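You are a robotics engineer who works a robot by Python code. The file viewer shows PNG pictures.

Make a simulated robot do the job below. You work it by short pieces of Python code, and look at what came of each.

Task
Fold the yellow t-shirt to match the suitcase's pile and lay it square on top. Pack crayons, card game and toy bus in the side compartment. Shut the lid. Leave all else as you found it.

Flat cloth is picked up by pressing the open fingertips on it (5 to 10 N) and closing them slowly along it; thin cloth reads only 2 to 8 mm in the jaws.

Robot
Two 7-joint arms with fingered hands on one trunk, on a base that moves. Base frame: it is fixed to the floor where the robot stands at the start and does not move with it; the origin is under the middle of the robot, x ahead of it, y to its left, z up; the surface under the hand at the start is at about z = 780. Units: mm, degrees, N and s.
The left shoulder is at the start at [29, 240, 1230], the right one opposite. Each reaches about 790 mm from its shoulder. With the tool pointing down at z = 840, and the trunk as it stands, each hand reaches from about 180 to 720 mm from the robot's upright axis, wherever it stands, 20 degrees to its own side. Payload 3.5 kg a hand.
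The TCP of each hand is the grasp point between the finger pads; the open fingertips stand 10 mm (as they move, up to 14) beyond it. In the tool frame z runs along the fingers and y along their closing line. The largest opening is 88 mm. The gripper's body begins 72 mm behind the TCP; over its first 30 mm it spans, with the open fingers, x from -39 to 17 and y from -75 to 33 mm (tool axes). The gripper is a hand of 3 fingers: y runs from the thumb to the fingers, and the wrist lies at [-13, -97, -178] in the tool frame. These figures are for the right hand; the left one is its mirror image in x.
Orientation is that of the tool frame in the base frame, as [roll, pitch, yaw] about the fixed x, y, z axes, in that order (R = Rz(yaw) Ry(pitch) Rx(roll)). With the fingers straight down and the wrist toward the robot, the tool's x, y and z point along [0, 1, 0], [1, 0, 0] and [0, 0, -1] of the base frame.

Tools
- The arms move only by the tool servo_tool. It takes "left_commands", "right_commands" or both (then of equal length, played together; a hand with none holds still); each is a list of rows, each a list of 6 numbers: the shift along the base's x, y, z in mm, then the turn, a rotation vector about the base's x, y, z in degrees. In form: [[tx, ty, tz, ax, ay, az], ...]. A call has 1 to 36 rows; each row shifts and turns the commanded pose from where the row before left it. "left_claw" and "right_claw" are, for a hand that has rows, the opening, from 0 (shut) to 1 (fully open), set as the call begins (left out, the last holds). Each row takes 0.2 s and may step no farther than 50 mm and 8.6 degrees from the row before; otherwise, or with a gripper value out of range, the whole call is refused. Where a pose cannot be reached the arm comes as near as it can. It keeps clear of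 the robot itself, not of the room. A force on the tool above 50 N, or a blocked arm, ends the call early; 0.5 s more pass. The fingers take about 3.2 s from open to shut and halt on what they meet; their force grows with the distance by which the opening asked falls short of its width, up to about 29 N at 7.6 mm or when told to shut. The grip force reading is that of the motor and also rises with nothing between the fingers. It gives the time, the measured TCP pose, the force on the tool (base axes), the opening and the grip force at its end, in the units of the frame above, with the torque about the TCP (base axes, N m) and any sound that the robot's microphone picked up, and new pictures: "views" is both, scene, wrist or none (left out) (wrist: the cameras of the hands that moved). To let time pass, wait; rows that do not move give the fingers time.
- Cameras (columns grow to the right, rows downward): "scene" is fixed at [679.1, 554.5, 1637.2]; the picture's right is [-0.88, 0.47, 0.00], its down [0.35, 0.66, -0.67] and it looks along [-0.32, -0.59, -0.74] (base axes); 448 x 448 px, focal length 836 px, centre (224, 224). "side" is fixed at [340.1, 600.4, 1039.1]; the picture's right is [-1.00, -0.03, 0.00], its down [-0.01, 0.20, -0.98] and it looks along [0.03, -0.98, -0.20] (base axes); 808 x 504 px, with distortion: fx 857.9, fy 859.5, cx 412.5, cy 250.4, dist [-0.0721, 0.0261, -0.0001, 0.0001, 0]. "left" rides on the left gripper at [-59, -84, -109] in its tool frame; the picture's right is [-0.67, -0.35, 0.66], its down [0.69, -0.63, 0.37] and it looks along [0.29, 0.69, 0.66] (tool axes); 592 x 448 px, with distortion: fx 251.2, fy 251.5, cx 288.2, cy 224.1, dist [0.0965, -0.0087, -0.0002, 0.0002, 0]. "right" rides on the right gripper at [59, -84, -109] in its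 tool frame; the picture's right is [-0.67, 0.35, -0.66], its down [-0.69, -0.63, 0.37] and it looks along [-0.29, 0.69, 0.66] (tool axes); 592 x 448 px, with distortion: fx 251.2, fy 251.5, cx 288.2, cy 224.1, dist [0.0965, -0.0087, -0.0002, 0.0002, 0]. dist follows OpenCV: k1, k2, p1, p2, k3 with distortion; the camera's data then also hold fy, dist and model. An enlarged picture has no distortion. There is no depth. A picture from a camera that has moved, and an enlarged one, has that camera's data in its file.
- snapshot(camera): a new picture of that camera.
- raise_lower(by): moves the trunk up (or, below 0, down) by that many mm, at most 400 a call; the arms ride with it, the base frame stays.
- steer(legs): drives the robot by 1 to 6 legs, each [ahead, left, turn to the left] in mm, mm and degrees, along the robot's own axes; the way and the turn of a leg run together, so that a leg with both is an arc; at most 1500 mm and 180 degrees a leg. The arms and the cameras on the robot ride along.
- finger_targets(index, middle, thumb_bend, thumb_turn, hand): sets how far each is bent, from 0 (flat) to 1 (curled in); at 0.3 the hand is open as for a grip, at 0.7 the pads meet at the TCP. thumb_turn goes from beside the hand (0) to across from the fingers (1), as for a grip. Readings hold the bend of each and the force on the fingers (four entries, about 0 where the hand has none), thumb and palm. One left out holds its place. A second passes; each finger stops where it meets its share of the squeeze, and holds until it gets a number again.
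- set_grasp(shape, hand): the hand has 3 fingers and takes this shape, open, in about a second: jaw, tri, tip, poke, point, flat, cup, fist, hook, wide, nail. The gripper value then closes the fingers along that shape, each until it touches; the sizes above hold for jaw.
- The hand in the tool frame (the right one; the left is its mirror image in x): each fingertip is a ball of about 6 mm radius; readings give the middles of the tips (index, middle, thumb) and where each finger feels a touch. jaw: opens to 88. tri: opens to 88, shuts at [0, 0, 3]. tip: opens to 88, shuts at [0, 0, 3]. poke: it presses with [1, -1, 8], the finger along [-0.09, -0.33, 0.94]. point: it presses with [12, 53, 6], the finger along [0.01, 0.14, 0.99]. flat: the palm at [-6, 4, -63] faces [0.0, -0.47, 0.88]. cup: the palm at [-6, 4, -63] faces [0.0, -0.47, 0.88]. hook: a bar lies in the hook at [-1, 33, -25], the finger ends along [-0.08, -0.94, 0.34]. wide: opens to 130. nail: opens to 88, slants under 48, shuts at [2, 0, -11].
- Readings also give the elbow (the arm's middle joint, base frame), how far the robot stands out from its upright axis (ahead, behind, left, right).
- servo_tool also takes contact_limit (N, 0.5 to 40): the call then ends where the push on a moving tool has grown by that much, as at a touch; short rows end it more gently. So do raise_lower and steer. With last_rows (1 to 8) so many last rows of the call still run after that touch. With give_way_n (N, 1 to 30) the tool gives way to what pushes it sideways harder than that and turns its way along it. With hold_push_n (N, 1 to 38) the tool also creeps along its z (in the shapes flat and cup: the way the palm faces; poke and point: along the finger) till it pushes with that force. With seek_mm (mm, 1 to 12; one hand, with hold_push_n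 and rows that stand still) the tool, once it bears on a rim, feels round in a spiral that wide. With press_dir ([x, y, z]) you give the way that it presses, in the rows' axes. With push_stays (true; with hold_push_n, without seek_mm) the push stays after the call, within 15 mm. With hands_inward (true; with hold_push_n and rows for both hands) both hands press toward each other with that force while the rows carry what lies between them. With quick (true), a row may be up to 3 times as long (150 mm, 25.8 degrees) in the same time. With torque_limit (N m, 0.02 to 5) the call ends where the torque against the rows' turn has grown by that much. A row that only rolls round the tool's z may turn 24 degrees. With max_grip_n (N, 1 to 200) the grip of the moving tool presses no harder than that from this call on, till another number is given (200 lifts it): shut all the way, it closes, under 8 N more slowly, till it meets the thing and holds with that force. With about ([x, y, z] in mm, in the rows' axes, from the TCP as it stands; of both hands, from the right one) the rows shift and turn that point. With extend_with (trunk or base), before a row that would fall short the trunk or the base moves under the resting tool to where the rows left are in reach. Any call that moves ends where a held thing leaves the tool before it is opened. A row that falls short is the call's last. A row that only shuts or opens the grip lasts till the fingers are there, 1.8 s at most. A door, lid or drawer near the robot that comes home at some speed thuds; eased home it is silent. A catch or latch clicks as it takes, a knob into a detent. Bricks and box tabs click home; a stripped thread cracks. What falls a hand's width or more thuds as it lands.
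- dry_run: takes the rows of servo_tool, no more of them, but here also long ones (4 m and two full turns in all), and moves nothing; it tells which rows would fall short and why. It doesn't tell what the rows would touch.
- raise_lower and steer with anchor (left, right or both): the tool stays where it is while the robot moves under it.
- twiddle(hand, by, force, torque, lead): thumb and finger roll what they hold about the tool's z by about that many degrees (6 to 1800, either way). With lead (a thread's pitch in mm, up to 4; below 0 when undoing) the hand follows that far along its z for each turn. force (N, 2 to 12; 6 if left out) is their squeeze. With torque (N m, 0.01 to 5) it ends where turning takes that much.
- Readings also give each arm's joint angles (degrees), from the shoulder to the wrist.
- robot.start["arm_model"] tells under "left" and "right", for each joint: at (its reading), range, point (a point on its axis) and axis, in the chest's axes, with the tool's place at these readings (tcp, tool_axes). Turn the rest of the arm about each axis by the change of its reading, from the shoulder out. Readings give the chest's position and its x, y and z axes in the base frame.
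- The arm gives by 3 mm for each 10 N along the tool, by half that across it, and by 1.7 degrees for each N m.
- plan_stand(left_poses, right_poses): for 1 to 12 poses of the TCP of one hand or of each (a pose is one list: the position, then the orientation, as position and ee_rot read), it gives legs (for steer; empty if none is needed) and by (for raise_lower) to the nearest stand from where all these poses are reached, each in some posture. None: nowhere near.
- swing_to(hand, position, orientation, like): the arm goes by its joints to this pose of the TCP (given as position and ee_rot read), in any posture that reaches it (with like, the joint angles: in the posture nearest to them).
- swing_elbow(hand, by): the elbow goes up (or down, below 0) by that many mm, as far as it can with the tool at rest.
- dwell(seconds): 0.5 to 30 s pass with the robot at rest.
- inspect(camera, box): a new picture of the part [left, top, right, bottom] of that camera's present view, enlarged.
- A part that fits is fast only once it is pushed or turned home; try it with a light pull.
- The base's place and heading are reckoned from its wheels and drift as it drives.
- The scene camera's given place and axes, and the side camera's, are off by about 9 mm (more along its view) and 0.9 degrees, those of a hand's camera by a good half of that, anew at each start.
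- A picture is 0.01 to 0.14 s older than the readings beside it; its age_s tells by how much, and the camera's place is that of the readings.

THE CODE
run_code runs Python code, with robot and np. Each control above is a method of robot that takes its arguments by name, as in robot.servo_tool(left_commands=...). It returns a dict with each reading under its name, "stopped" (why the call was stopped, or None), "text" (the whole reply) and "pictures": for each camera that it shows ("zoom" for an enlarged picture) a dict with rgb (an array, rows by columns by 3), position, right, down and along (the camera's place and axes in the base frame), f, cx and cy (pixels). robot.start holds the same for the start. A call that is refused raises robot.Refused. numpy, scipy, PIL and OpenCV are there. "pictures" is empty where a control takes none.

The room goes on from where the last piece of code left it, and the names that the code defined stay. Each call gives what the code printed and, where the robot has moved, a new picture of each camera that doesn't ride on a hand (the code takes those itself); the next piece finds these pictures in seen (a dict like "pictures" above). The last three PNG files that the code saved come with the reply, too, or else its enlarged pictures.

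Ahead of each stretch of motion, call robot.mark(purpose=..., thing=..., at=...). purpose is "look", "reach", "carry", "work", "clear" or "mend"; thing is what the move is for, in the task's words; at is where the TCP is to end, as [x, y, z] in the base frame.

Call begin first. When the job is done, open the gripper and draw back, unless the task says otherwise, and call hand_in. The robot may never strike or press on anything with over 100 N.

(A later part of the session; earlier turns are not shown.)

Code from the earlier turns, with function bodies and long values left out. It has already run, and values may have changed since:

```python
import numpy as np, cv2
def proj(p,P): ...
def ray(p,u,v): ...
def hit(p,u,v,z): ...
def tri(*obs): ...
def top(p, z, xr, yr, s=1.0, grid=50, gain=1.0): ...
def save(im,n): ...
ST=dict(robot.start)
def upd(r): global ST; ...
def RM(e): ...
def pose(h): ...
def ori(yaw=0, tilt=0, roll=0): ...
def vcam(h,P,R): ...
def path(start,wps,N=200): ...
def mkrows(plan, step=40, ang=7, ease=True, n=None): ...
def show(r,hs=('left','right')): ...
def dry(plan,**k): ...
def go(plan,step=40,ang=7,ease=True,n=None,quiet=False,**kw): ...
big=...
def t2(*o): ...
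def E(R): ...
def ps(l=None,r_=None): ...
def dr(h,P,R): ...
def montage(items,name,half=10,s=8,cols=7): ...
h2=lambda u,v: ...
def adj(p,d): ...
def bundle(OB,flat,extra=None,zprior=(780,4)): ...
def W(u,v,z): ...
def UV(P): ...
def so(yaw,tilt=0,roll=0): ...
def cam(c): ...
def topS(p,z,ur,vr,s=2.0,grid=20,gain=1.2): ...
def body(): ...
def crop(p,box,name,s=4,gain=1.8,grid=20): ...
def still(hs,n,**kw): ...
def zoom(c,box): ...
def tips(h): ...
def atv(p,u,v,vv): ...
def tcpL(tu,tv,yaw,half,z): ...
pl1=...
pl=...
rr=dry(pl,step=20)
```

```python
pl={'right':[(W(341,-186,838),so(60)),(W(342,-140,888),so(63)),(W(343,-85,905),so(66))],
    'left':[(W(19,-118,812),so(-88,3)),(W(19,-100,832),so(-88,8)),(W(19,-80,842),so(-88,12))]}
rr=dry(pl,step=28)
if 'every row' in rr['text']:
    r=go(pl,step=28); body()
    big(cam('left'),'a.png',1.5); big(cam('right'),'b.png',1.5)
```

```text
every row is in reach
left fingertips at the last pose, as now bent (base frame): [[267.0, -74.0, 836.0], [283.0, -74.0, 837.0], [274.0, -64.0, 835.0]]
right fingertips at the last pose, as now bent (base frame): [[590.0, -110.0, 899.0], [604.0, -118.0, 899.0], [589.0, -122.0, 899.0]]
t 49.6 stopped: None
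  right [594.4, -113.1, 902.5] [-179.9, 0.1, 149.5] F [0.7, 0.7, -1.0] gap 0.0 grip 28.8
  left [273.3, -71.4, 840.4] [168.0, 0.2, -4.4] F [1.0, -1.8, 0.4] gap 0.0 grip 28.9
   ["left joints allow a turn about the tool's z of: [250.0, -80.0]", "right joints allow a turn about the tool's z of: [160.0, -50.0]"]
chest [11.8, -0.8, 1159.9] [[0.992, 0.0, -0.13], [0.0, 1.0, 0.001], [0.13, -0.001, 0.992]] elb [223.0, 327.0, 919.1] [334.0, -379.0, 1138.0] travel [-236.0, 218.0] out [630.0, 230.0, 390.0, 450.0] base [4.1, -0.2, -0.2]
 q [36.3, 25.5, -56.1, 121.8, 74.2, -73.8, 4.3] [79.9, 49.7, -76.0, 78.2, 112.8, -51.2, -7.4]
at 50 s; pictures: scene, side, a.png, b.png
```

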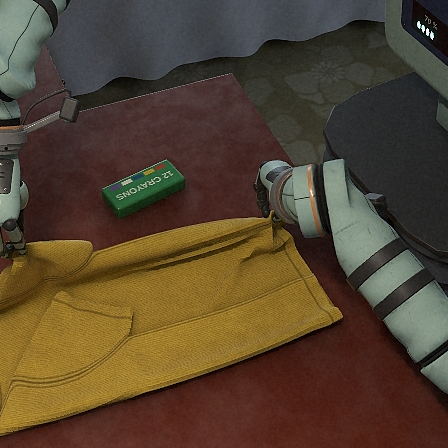

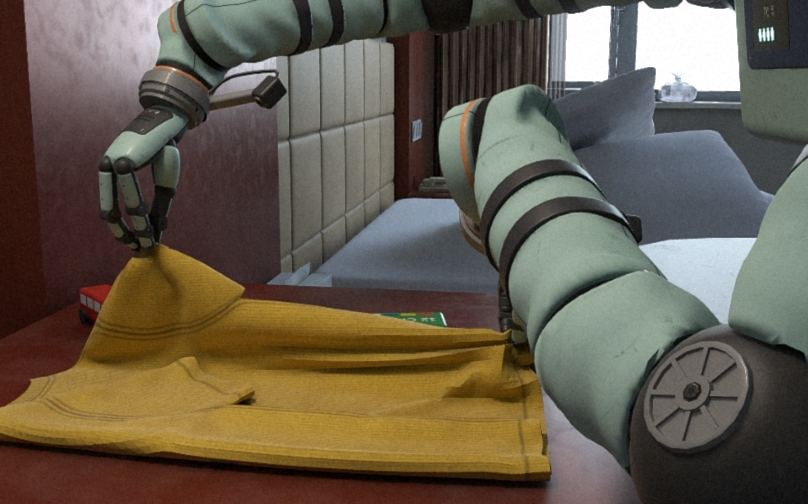

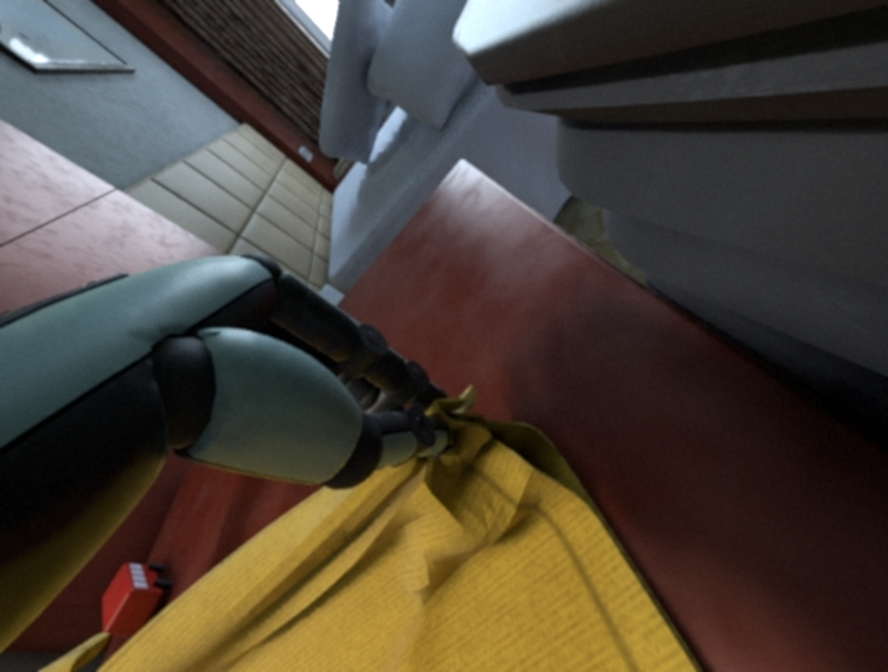

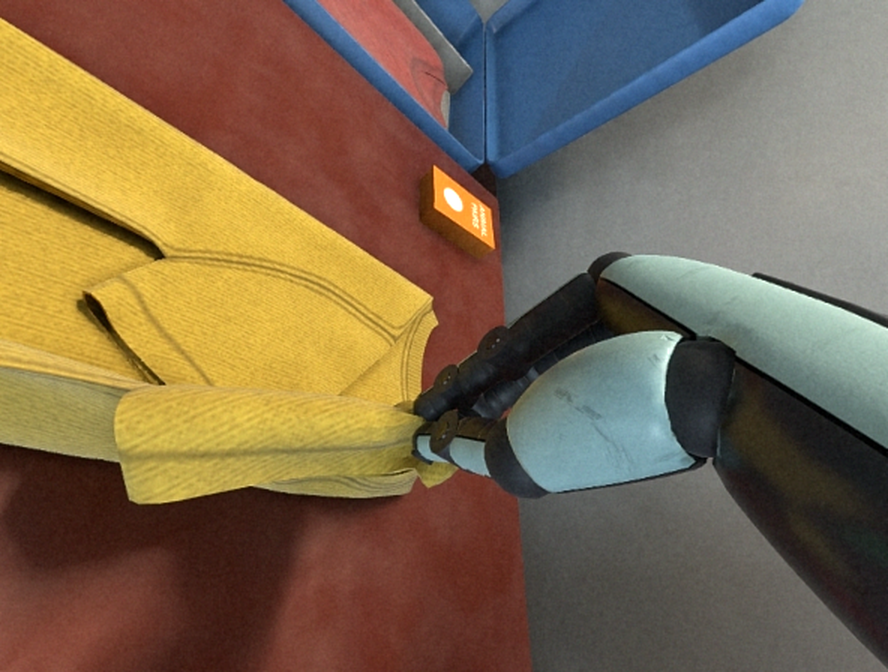

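```python
za=zoom('scene',(170,180,330,340)); big(za,'a.png',2,1.4)
zb=zoom('left',(220,230,420,420)); big(zb,'b.png',1.5,1.4)
zc=zoom('side',(380,300,580,425)); big(zc,'c.png',1,1.4)
```

```text
at 52 s; pictures: a.png, b.png, c.png
```

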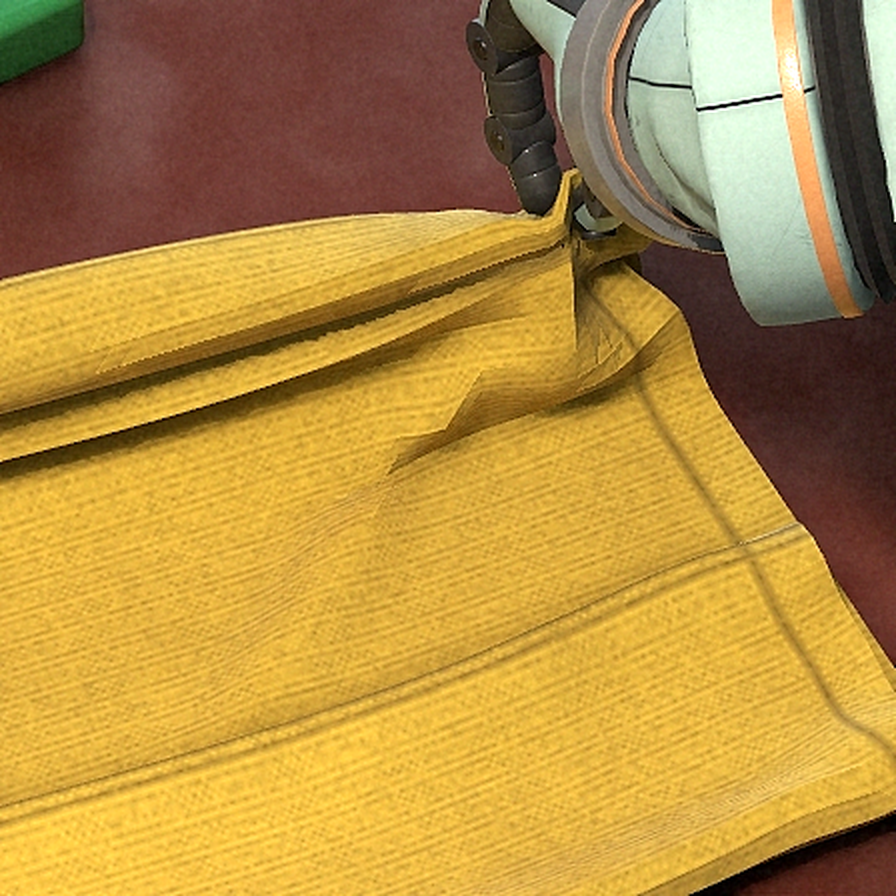

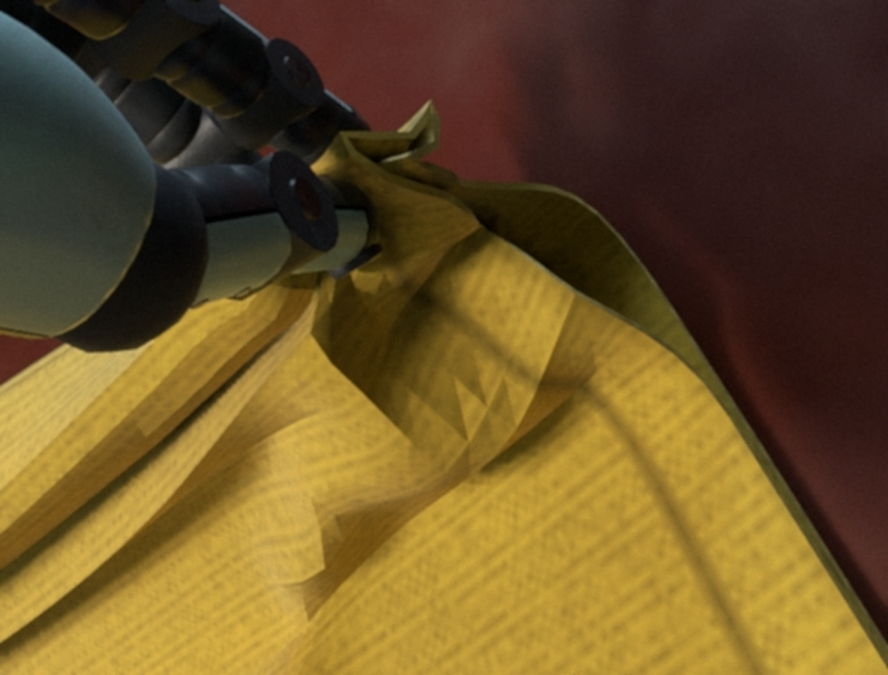

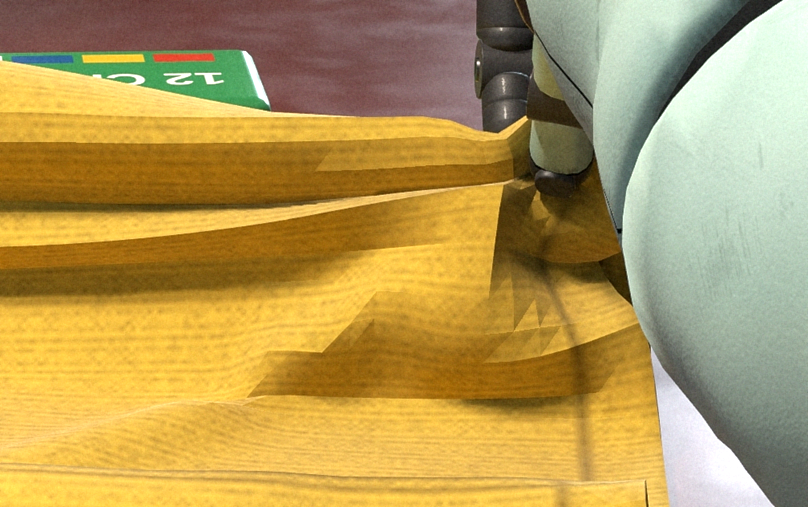

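```python
pl={'right':[(W(344,-42,882),so(68)),(W(345,-18,850),so(70)),(W(345,-10,820),so(71))],
    'left':[(W(19,-72,836),so(-88,10)),(W(19,-74,824),so(-88,6)),(W(19,-80,812),so(-88,2))]}
rr=dry(pl,step=25)
if 'every row' in rr['text']:
    r=go(pl,step=25); body()
    l7=cam('left'); r7=cam('right'); sc4=cam('scene')
    big(l7,'a.png',1.5); big(r7,'b.png',1.5)
    save(np.hstack([topS(sc4,792,(-40,480),(-170,150),1.6,50),topS(r7,792,(-40,480),(-170,150),1.6,50)]),'c.png')
```

```text
every row is in reach
left fingertips at the last pose, as now bent (base frame): [[267.0, -74.0, 808.0], [283.0, -74.0, 809.0], [274.0, -64.0, 808.0]]
right fingertips at the last pose, as now bent (base frame): [[600.0, -37.0, 817.0], [614.0, -43.0, 816.0], [602.0, -47.0, 817.0]]
t 54.9 stopped: None
  right [605.1, -38.9, 819.7] [-179.9, 0.1, 154.7] F [-0.2, 0.2, 0.0] gap 0.0 grip 29.3
  left [273.1, -71.7, 811.8] [178.1, -0.1, -4.6] F [0.6, 0.0, 2.4] gap 0.0 grip 29.6
   ["left joints allow a turn about the tool's z of: [250.0, -90.0]", "right joints allow a turn about the tool's z of: [10.0, -30.0]"]
chest [12.1, -0.3, 1159.7] [[0.992, 0.0, -0.13], [0.0, 1.0, 0.0], [0.13, -0.0, 0.992]] elb [237.0, 304.0, 922.0] [351.0, -298.0, 1078.0] travel [-236.0, 218.0] out [640.0, 230.0, 370.0, 360.0] base [4.1, -0.2, -0.2]
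 q [39.9, 21.9, -60.7, 117.6, 72.0, -82.5, 11.8] [75.1, 30.8, -74.3, 58.6, 111.0, -49.0, -19.4]
at 55 s; pictures: scene, side, a.png, b.png, c.png
```

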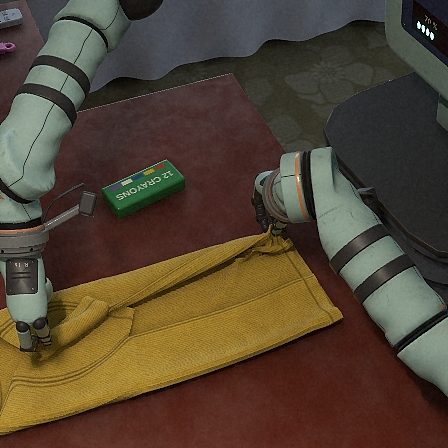

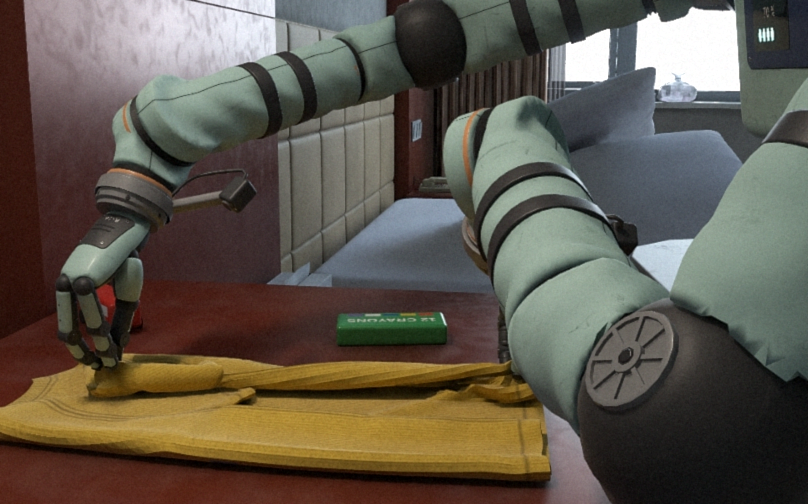

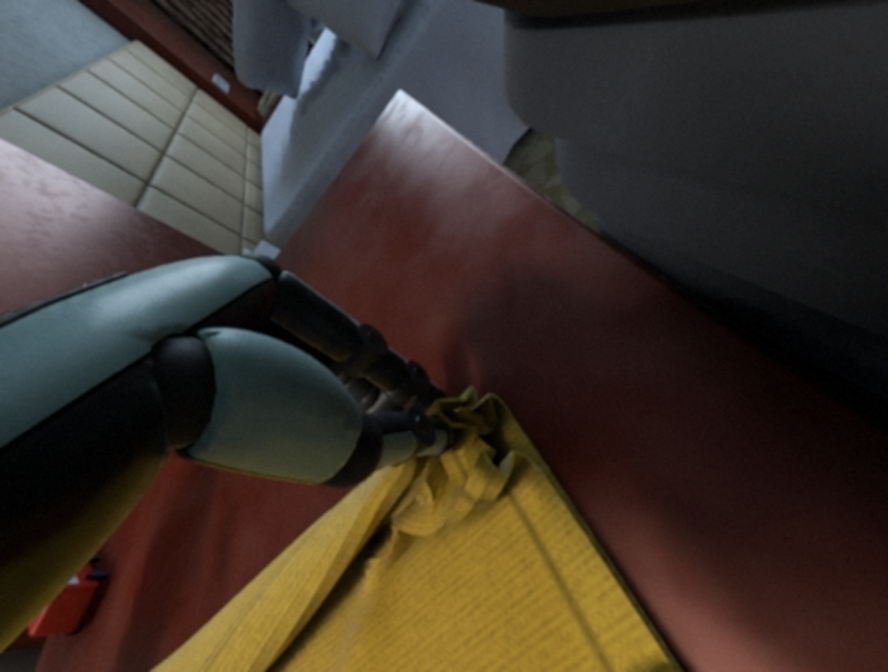

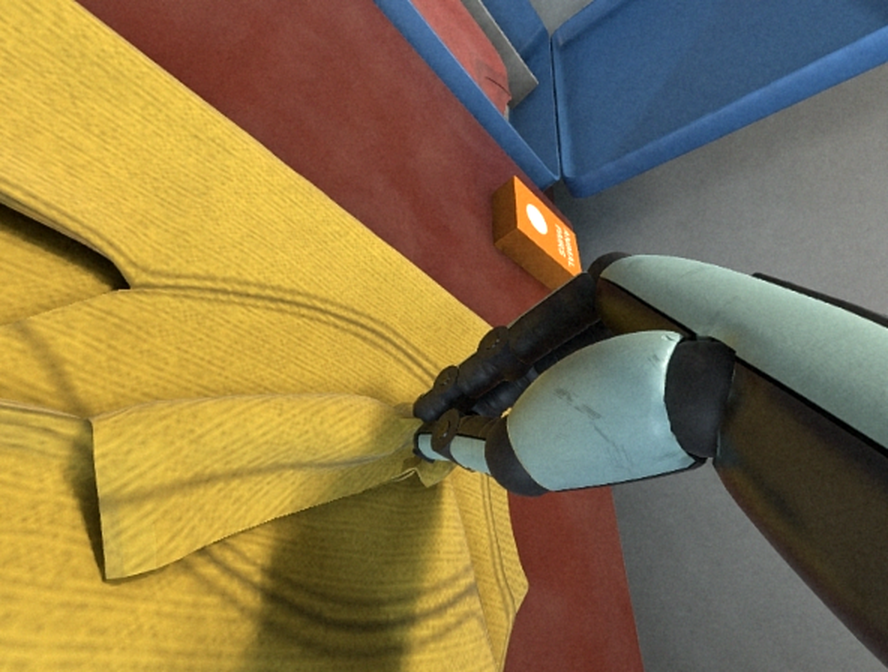

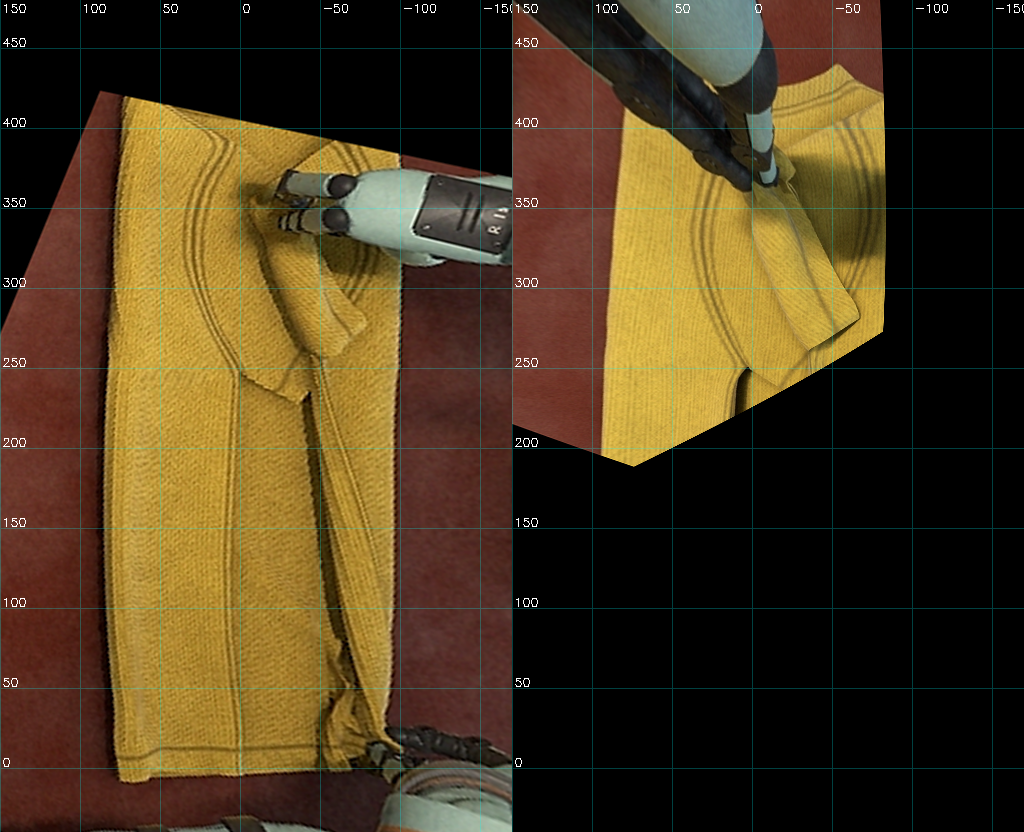

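```python
robot.mark(purpose='clear',thing="yellow t-shirt",at=W(345,-10,820).round().tolist())
r=still(['left','right'],6,left_claw=0.55,right_claw=0.8)
print(tips('left'),tips('right'))
l7=cam('left'); r7=cam('right'); sc4=cam('scene')
zb=zoom('left',(220,200,440,420)); big(zb,'a.png',1.5,1.4); big(r7,'b.png',1.5)
save(np.hstack([topS(sc4,800,(-40,480),(-170,150),1.6,50),topS(r7,800,(-40,480),(-170,150),1.6,50)]),'c.png')
```

```text
t 57.4 stopped: None
  left [273.1, -71.7, 811.8] [178.1, -0.1, -4.6] F [0.6, -0.1, 2.3] gap 47.5 grip 0.0
  right [605.2, -39.0, 819.7] [-179.9, 0.1, 154.7] F [-0.1, 0.3, 0.0] gap 71.0 grip 0.0
   ["left joints allow a turn about the tool's z of: [250.0, -90.0]", "right joints allow a turn about the tool's z of: [10.0, -30.0]"]
[[14.9, -111.0, 809.7], [28.3, -111.0, 809.6], [18.5, -49.8, 808.8]] [[354.0, 30.3, 816.5], [367.4, 26.0, 817.0], [331.6, -50.3, 816.5]]
at 57 s; pictures: scene, side, a.png, b.png, c.png
```

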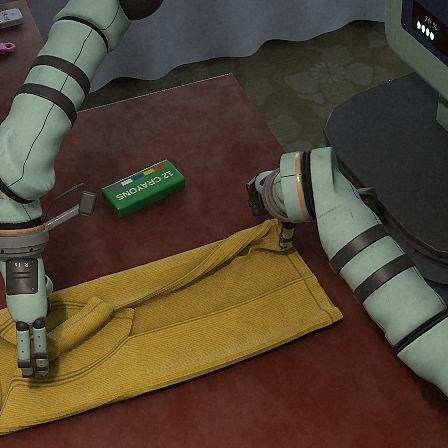

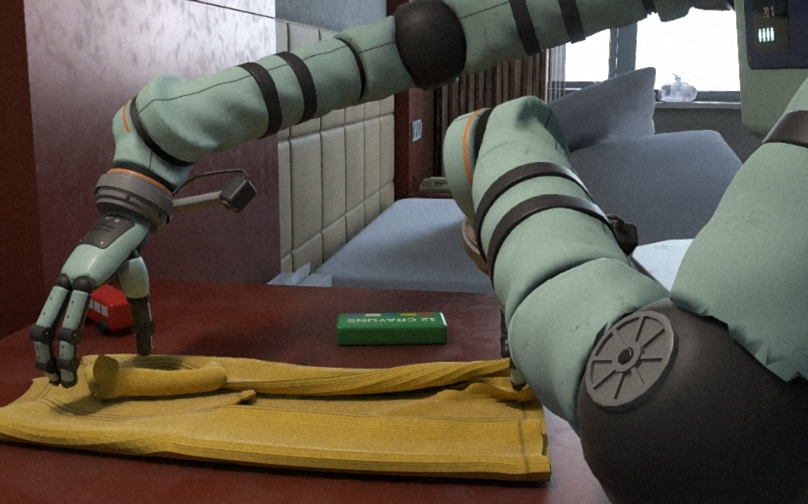

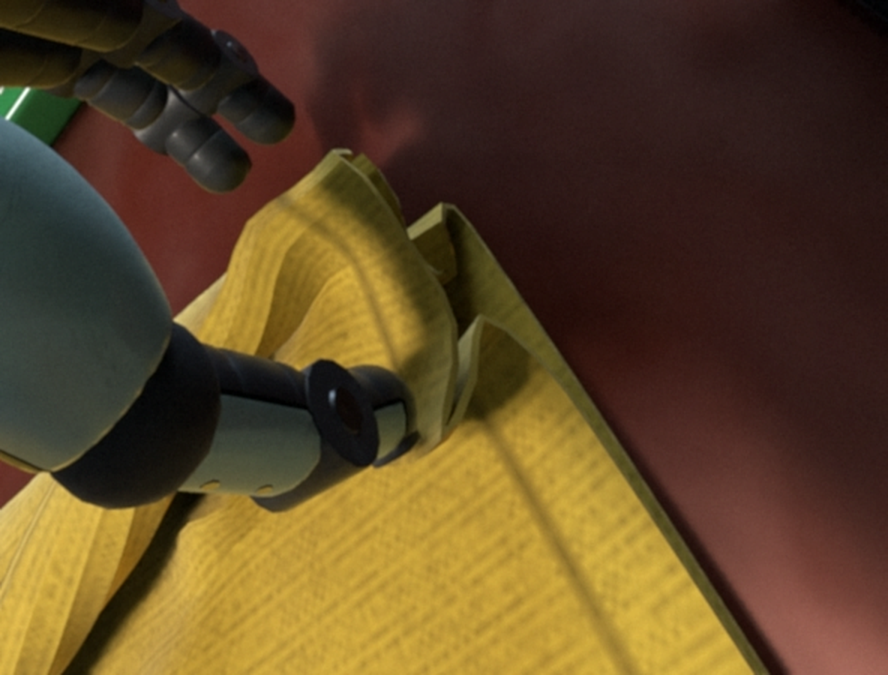

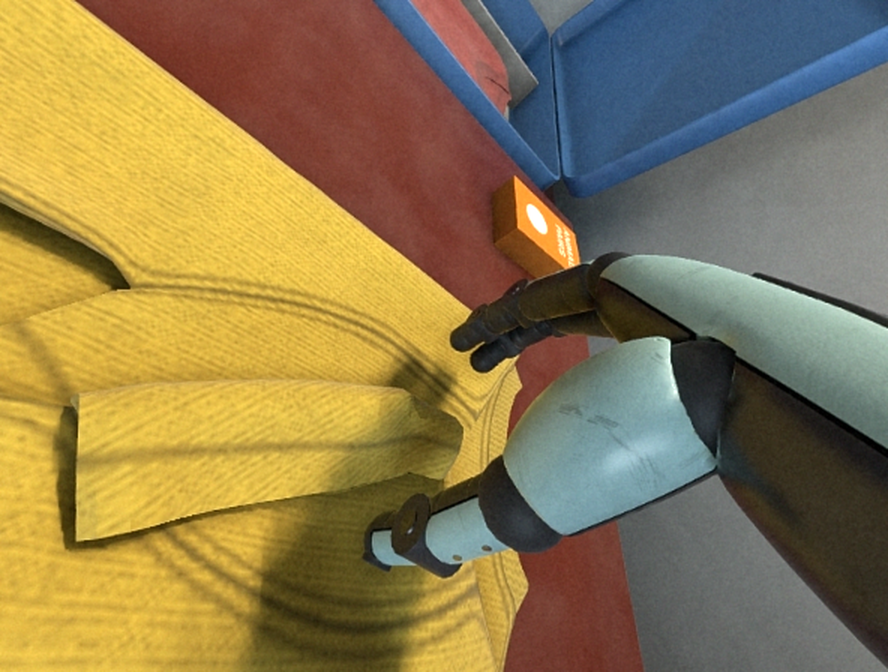

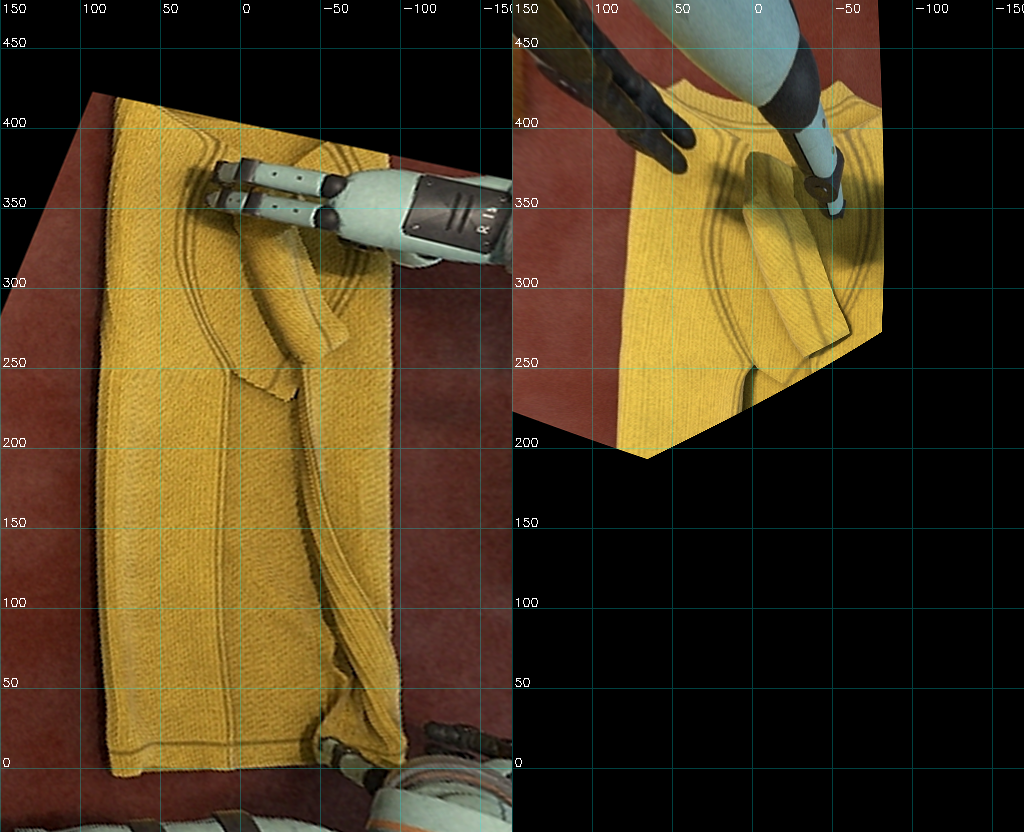

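```python
def tcp_for(h,i,u,v,z,R): return W(u,v,z)-R.apply(ST[h+'_fingertips'][i])
RL=so(-88,-5); RR=so(70,5)
pl={'left':[(tcp_for('left',0,22,-112,804,RL),RL),(tcp_for('left',0,23,-88,803,RL),RL),(tcp_for('left',0,23,-55,801,RL),RL),(tcp_for('left',0,22,-14,799,RL),RL)],
    'right':[(tcp_for('right',2,326,-56,806,RR),RR),(tcp_for('right',2,314,-30,805,RR),RR),(tcp_for('right',2,297,4,805,RR),RR),(tcp_for('right',2,277,42,804,RR),RR)]}
rr=dry(pl,step=13)
if 'every row' in rr['text']:
    robot.mark(purpose='work',thing="yellow t-shirt, smooth the right flap",at=pl['right'][-1][0].round().tolist())
    r=go(pl,step=13); body(); print(tips('left'),tips('right'))
    l7=cam('left'); r7=cam('right'); sc4=cam('scene')
    big(l7,'a.png',1.5); big(r7,'b.png',1.5)
    save(topS(sc4,795,(-40,480),(-170,150),1.6,50),'c.png')
```

```text
every row is in reach
left fingertips at the last pose, as now bent (base frame): [[284.0, -6.0, 799.0], [298.0, -7.0, 799.0], [293.0, 55.0, 805.0]]
right fingertips at the last pose, as now bent (base frame): [[575.0, 97.0, 811.0], [588.0, 92.0, 811.0], [543.0, 21.0, 804.0]]
t 60.4 stopped: None
  left [290.7, 23.4, 804.9] [-175.3, 0.0, -4.3] F [-0.1, -1.4, 1.1] gap 47.5 grip 0.0
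  right [561.6, 58.2, 811.3] [175.2, -0.2, 153.8] F [0.2, -0.1, -0.5] gap 71.0 grip 0.0
   ["left joints allow a turn about the tool's z of: [250.0, -110.0]", "right joints allow a turn about the tool's z of: [0.0, -40.0]"]
chest [12.2, 0.3, 1159.3] [[0.992, 0.0, -0.13], [0.0, 1.0, -0.0], [0.13, 0.0, 0.992]] elb [230.0, 378.0, 949.0] [356.0, -264.0, 1075.0] travel [-236.0, 218.0] out [600.0, 230.0, 450.0, 330.0] base [4.1, -0.2, -0.2]
 q [38.5, 36.6, -57.2, 124.3, 79.9, -84.9, 8.5] [77.5, 24.7, -81.9, 66.4, 95.0, -35.7, -0.6]
[[21.9, -14.1, 799.3], [35.3, -14.0, 799.2], [24.4, 47.2, 803.7]] [[300.4, 122.0, 811.7], [313.8, 117.5, 812.2], [276.8, 42.1, 804.5]]
at 60 s; pictures: scene, side, a.png, b.png, c.png
```

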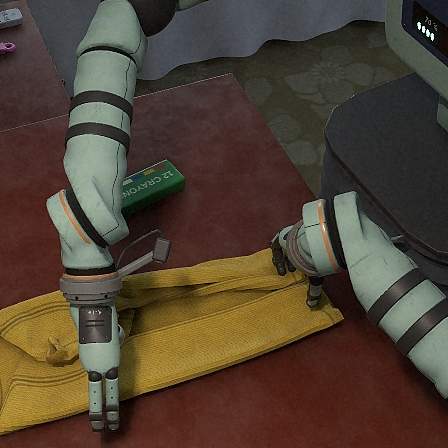

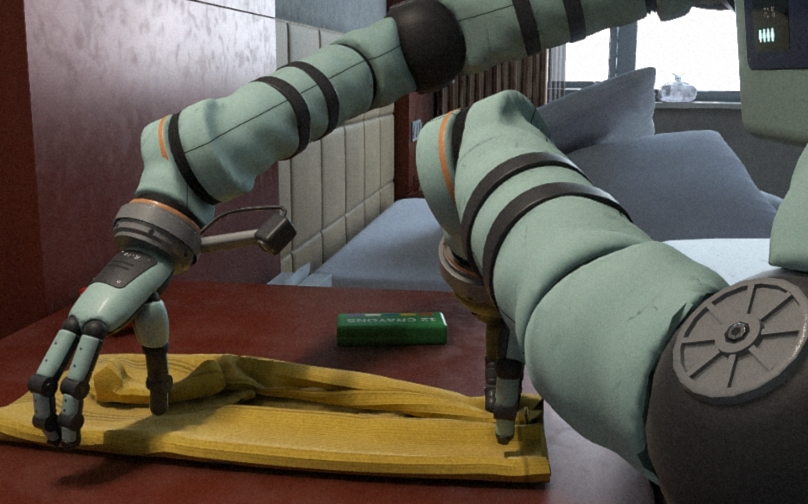

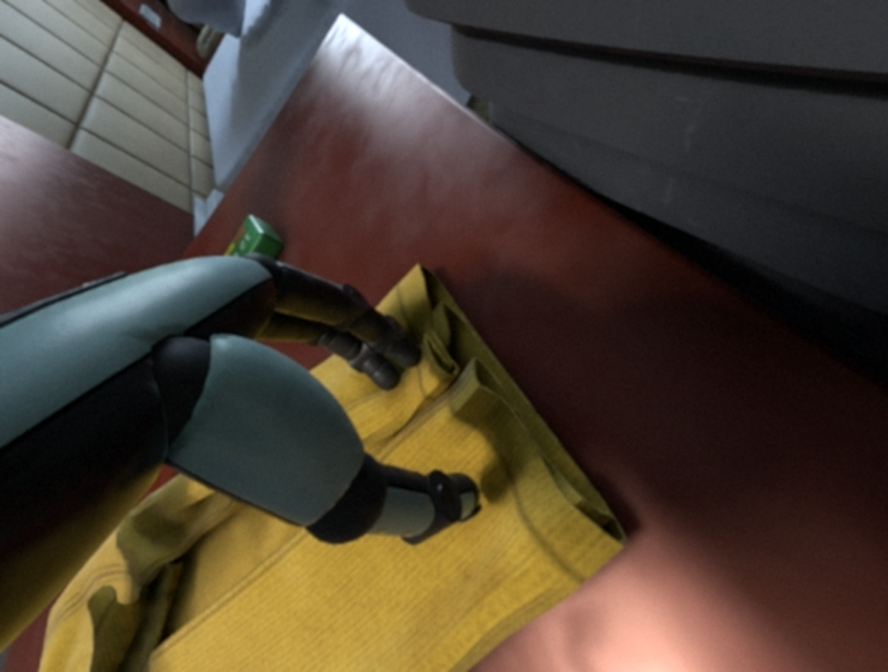

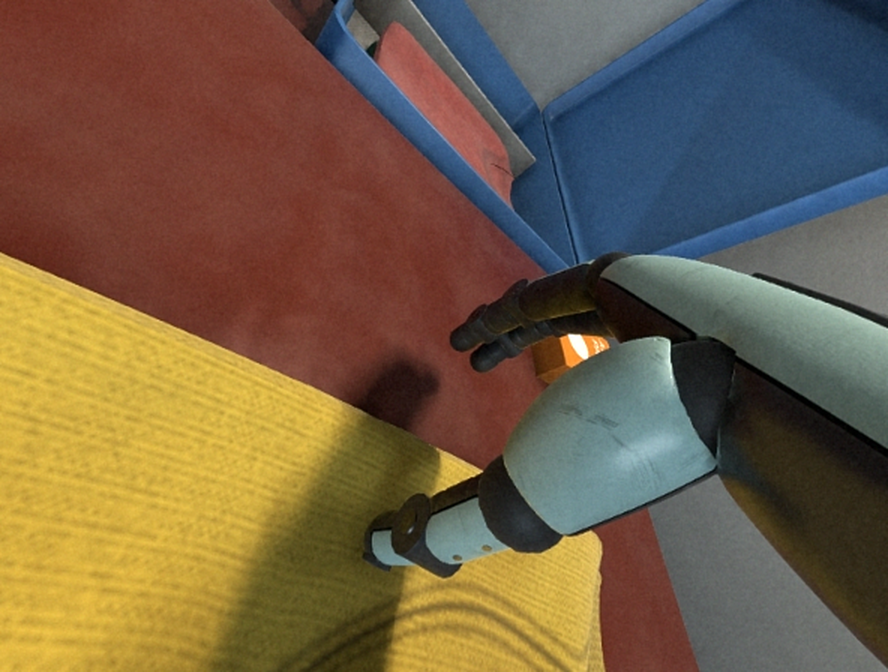

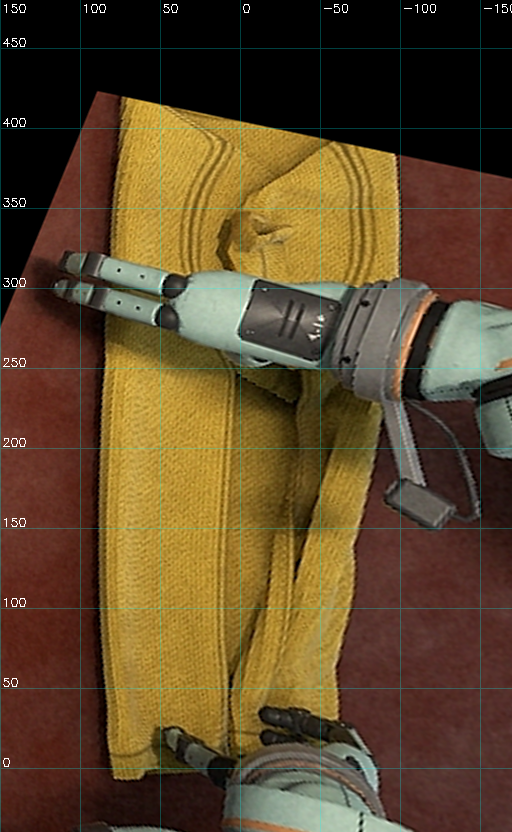

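```python
pl={'left':[(W(22,20,845),so(-86,-2)),(W(25,10,880),so(-80,0))],
    'right':[(W(290,70,850),so(70,3)),(W(300,-110,900),so(66,0))]}
rr=dry(pl,step=35)
if 'every row' in rr['text']:
    robot.mark(purpose='mend',thing="yellow t-shirt, right flap",at=W(300,-110,900).round().tolist())
    r=go(pl,step=35); body()
    l7=cam('left'); r7=cam('right'); sc4=cam('scene')
    big(l7,'a.png',1.5); big(r7,'b.png',1.5)
    save(np.hstack([topS(sc4,797,(-40,480),(-170,150),1.6,50),topS(r7,797,(-40,480),(-170,150),1.6,50)]),'c.png')
```

```text
every row is in reach
left fingertips at the last pose, as now bent (base frame): [[286.0, -13.0, 877.0], [300.0, -12.0, 877.0], [287.0, 48.0, 877.0]]
right fingertips at the last pose, as now bent (base frame): [[565.0, -95.0, 896.0], [578.0, -101.0, 897.0], [527.0, -169.0, 896.0]]
t 62.5 stopped: None
  left [289.2, 17.5, 879.7] [-180.0, 0.3, 3.3] F [1.7, -0.4, 1.8] gap 47.5 grip 0.1
  right [549.4, -132.6, 899.3] [179.6, 0.2, 149.6] F [0.3, 0.6, 0.0] gap 71.0 grip 0.0
   ["left joints allow a turn about the tool's z of: [270.0, -100.0]", "right joints allow a turn about the tool's z of: [120.0, -110.0]"]
chest [12.2, 0.0, 1159.9] [[0.992, 0.0, -0.13], [0.0, 1.0, 0.0], [0.13, 0.0, 0.992]] elb [249.9, 385.0, 973.0] [310.0, -419.0, 1154.0] travel [-236.0, 218.0] out [600.0, 230.0, 460.0, 490.0] base [4.1, -0.2, -0.2]
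 q [43.3, 39.4, -52.0, 134.4, 83.5, -87.7, 25.0] [79.6, 59.0, -80.4, 92.9, 107.6, -44.5, -2.3]
at 63 s; pictures: scene, side, a.png, b.png, c.png
```

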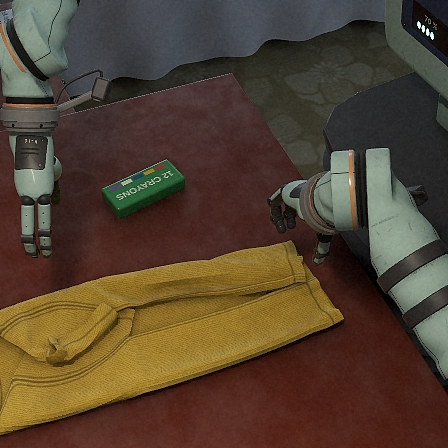

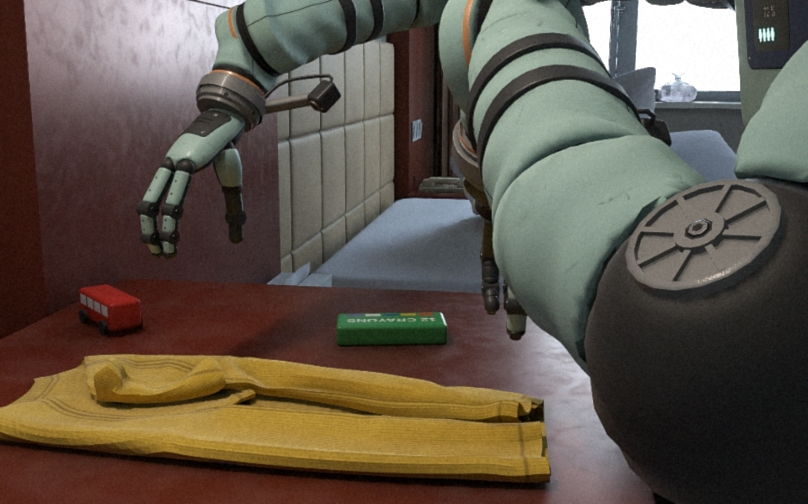

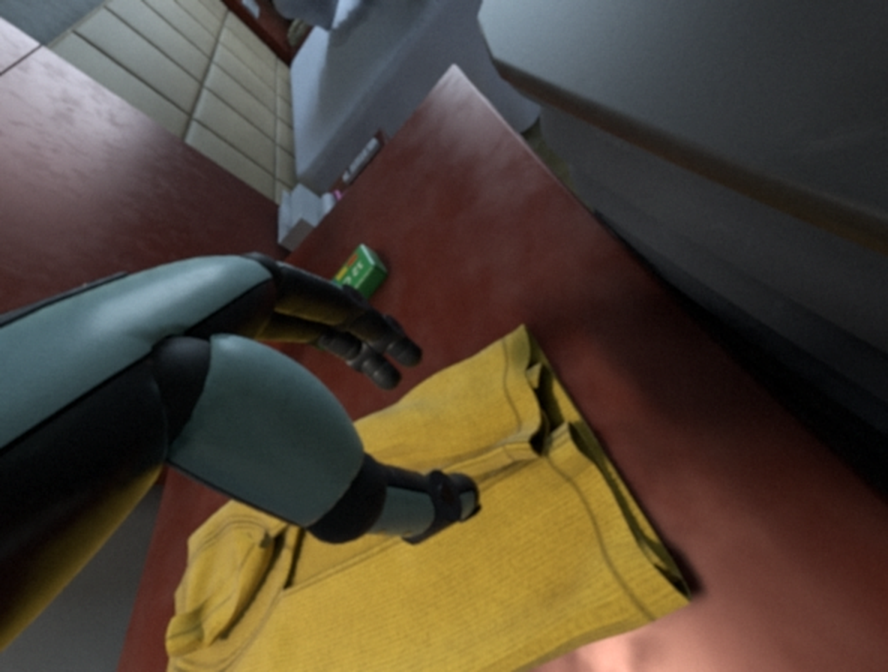

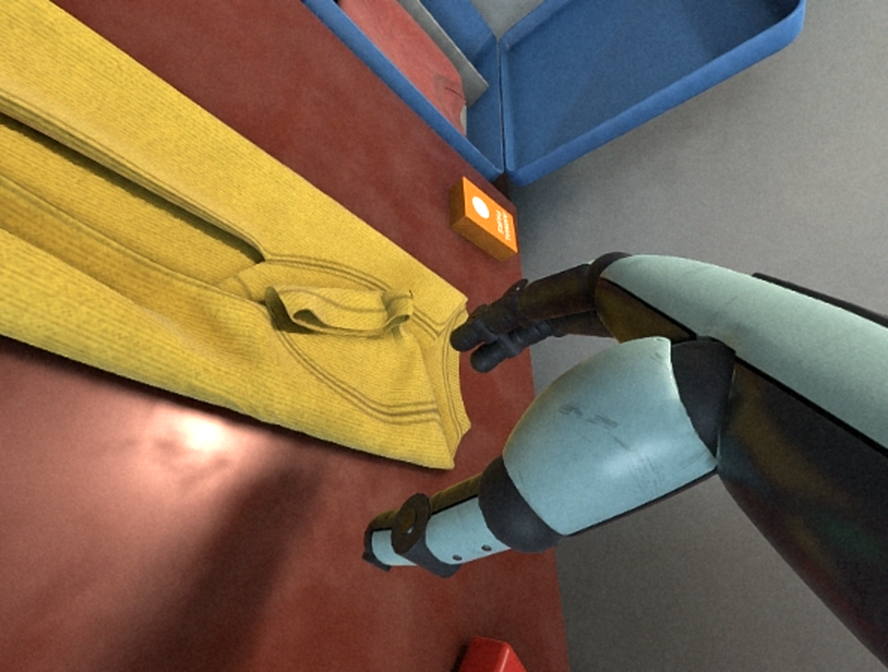

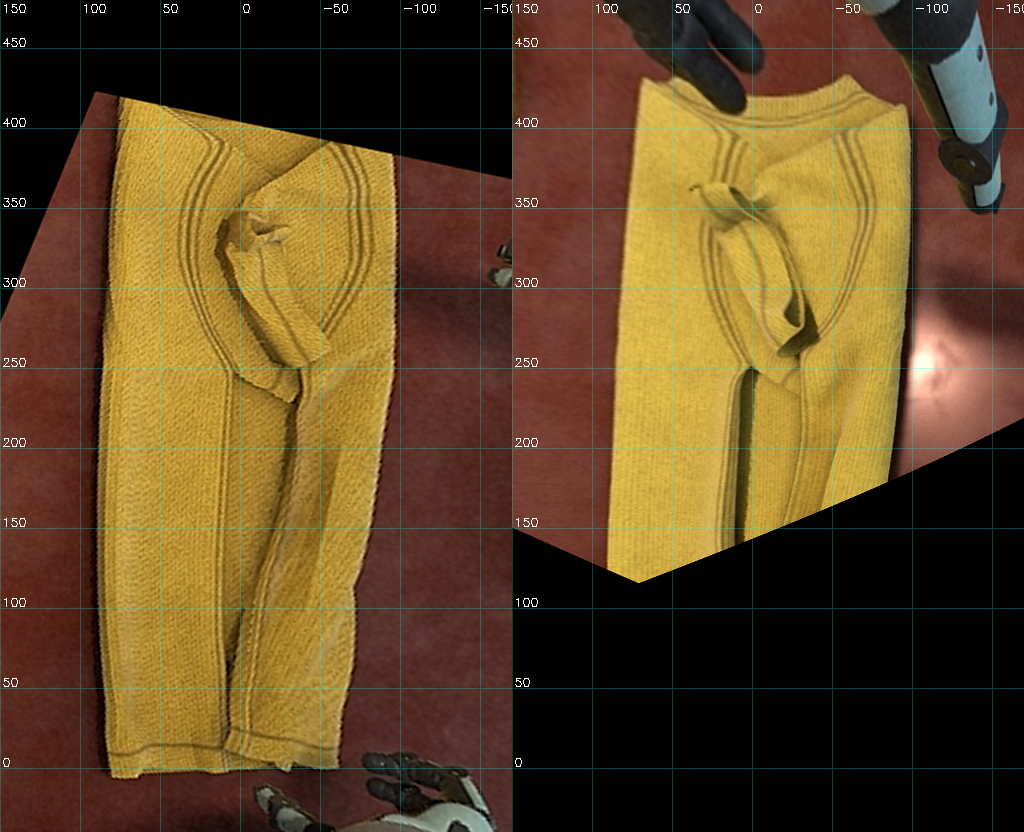

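```python
za=zoom('scene',(20,280,150,410)); zb=zoom('right',(160,170,320,300)); zc=zoom('side',(60,330,280,440))
big(za,'a.png',2,1.4); big(zb,'b.png',1.5,1.4); big(zc,'c.png',1.2,1.3)
```

```text
at 63 s; pictures: a.png, b.png, c.png
```

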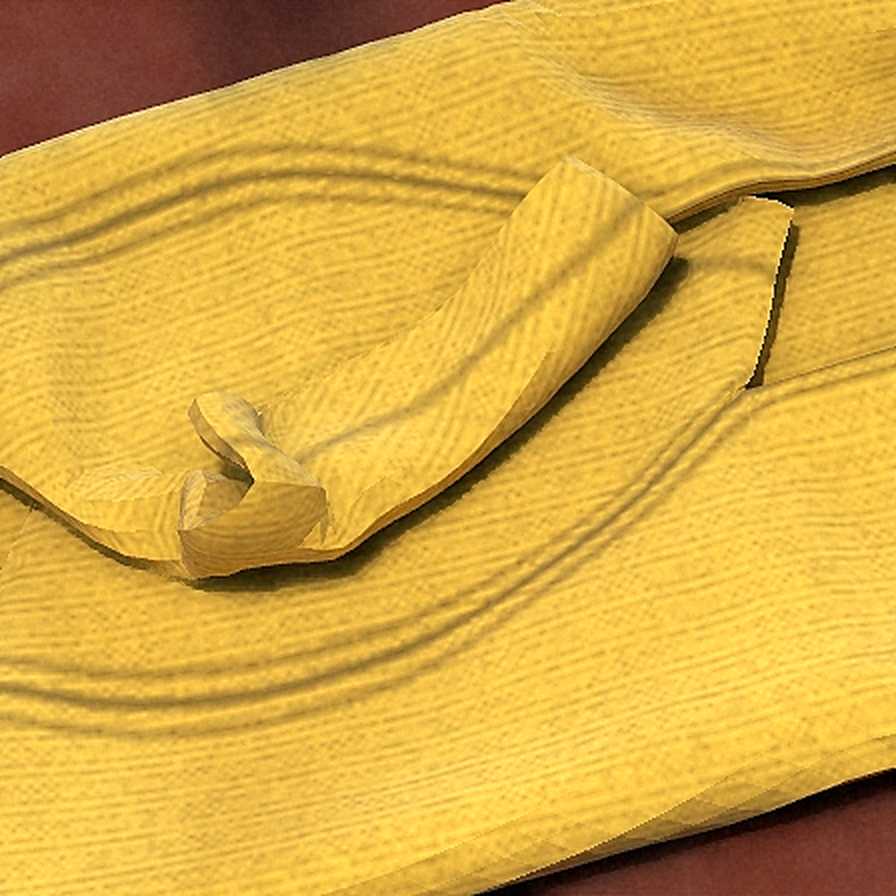

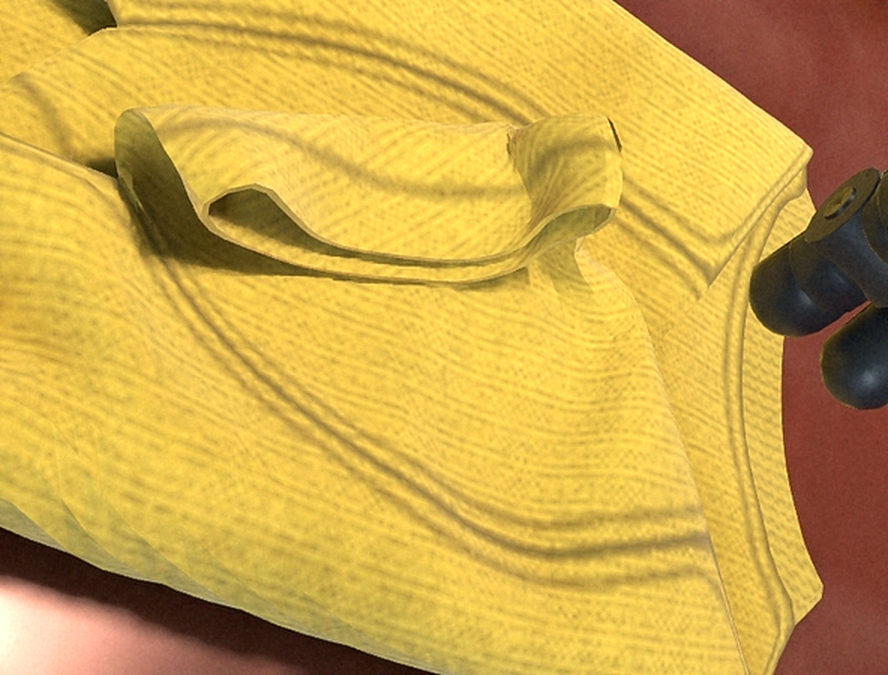

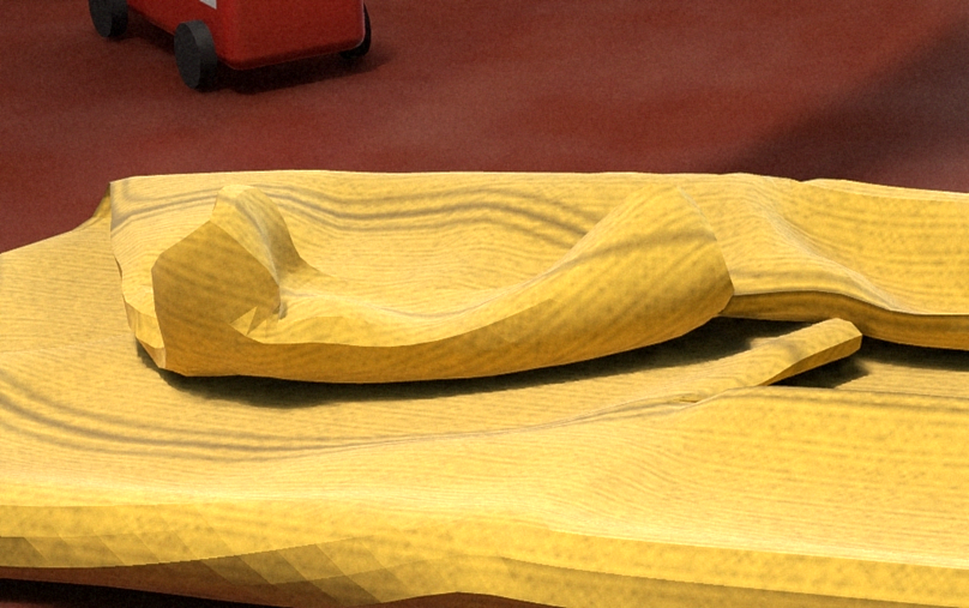

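```python
zd=zoom('scene',(200,220,350,340)); ze=zoom('left',(300,200,480,420)); zf=zoom('side',(380,365,580,490))
big(zd,'a.png',2,1.4); big(ze,'b.png',1.5,1.4); big(zf,'c.png',1.2,1.3)
```

```text
at 63 s; pictures: a.png, b.png, c.png
```

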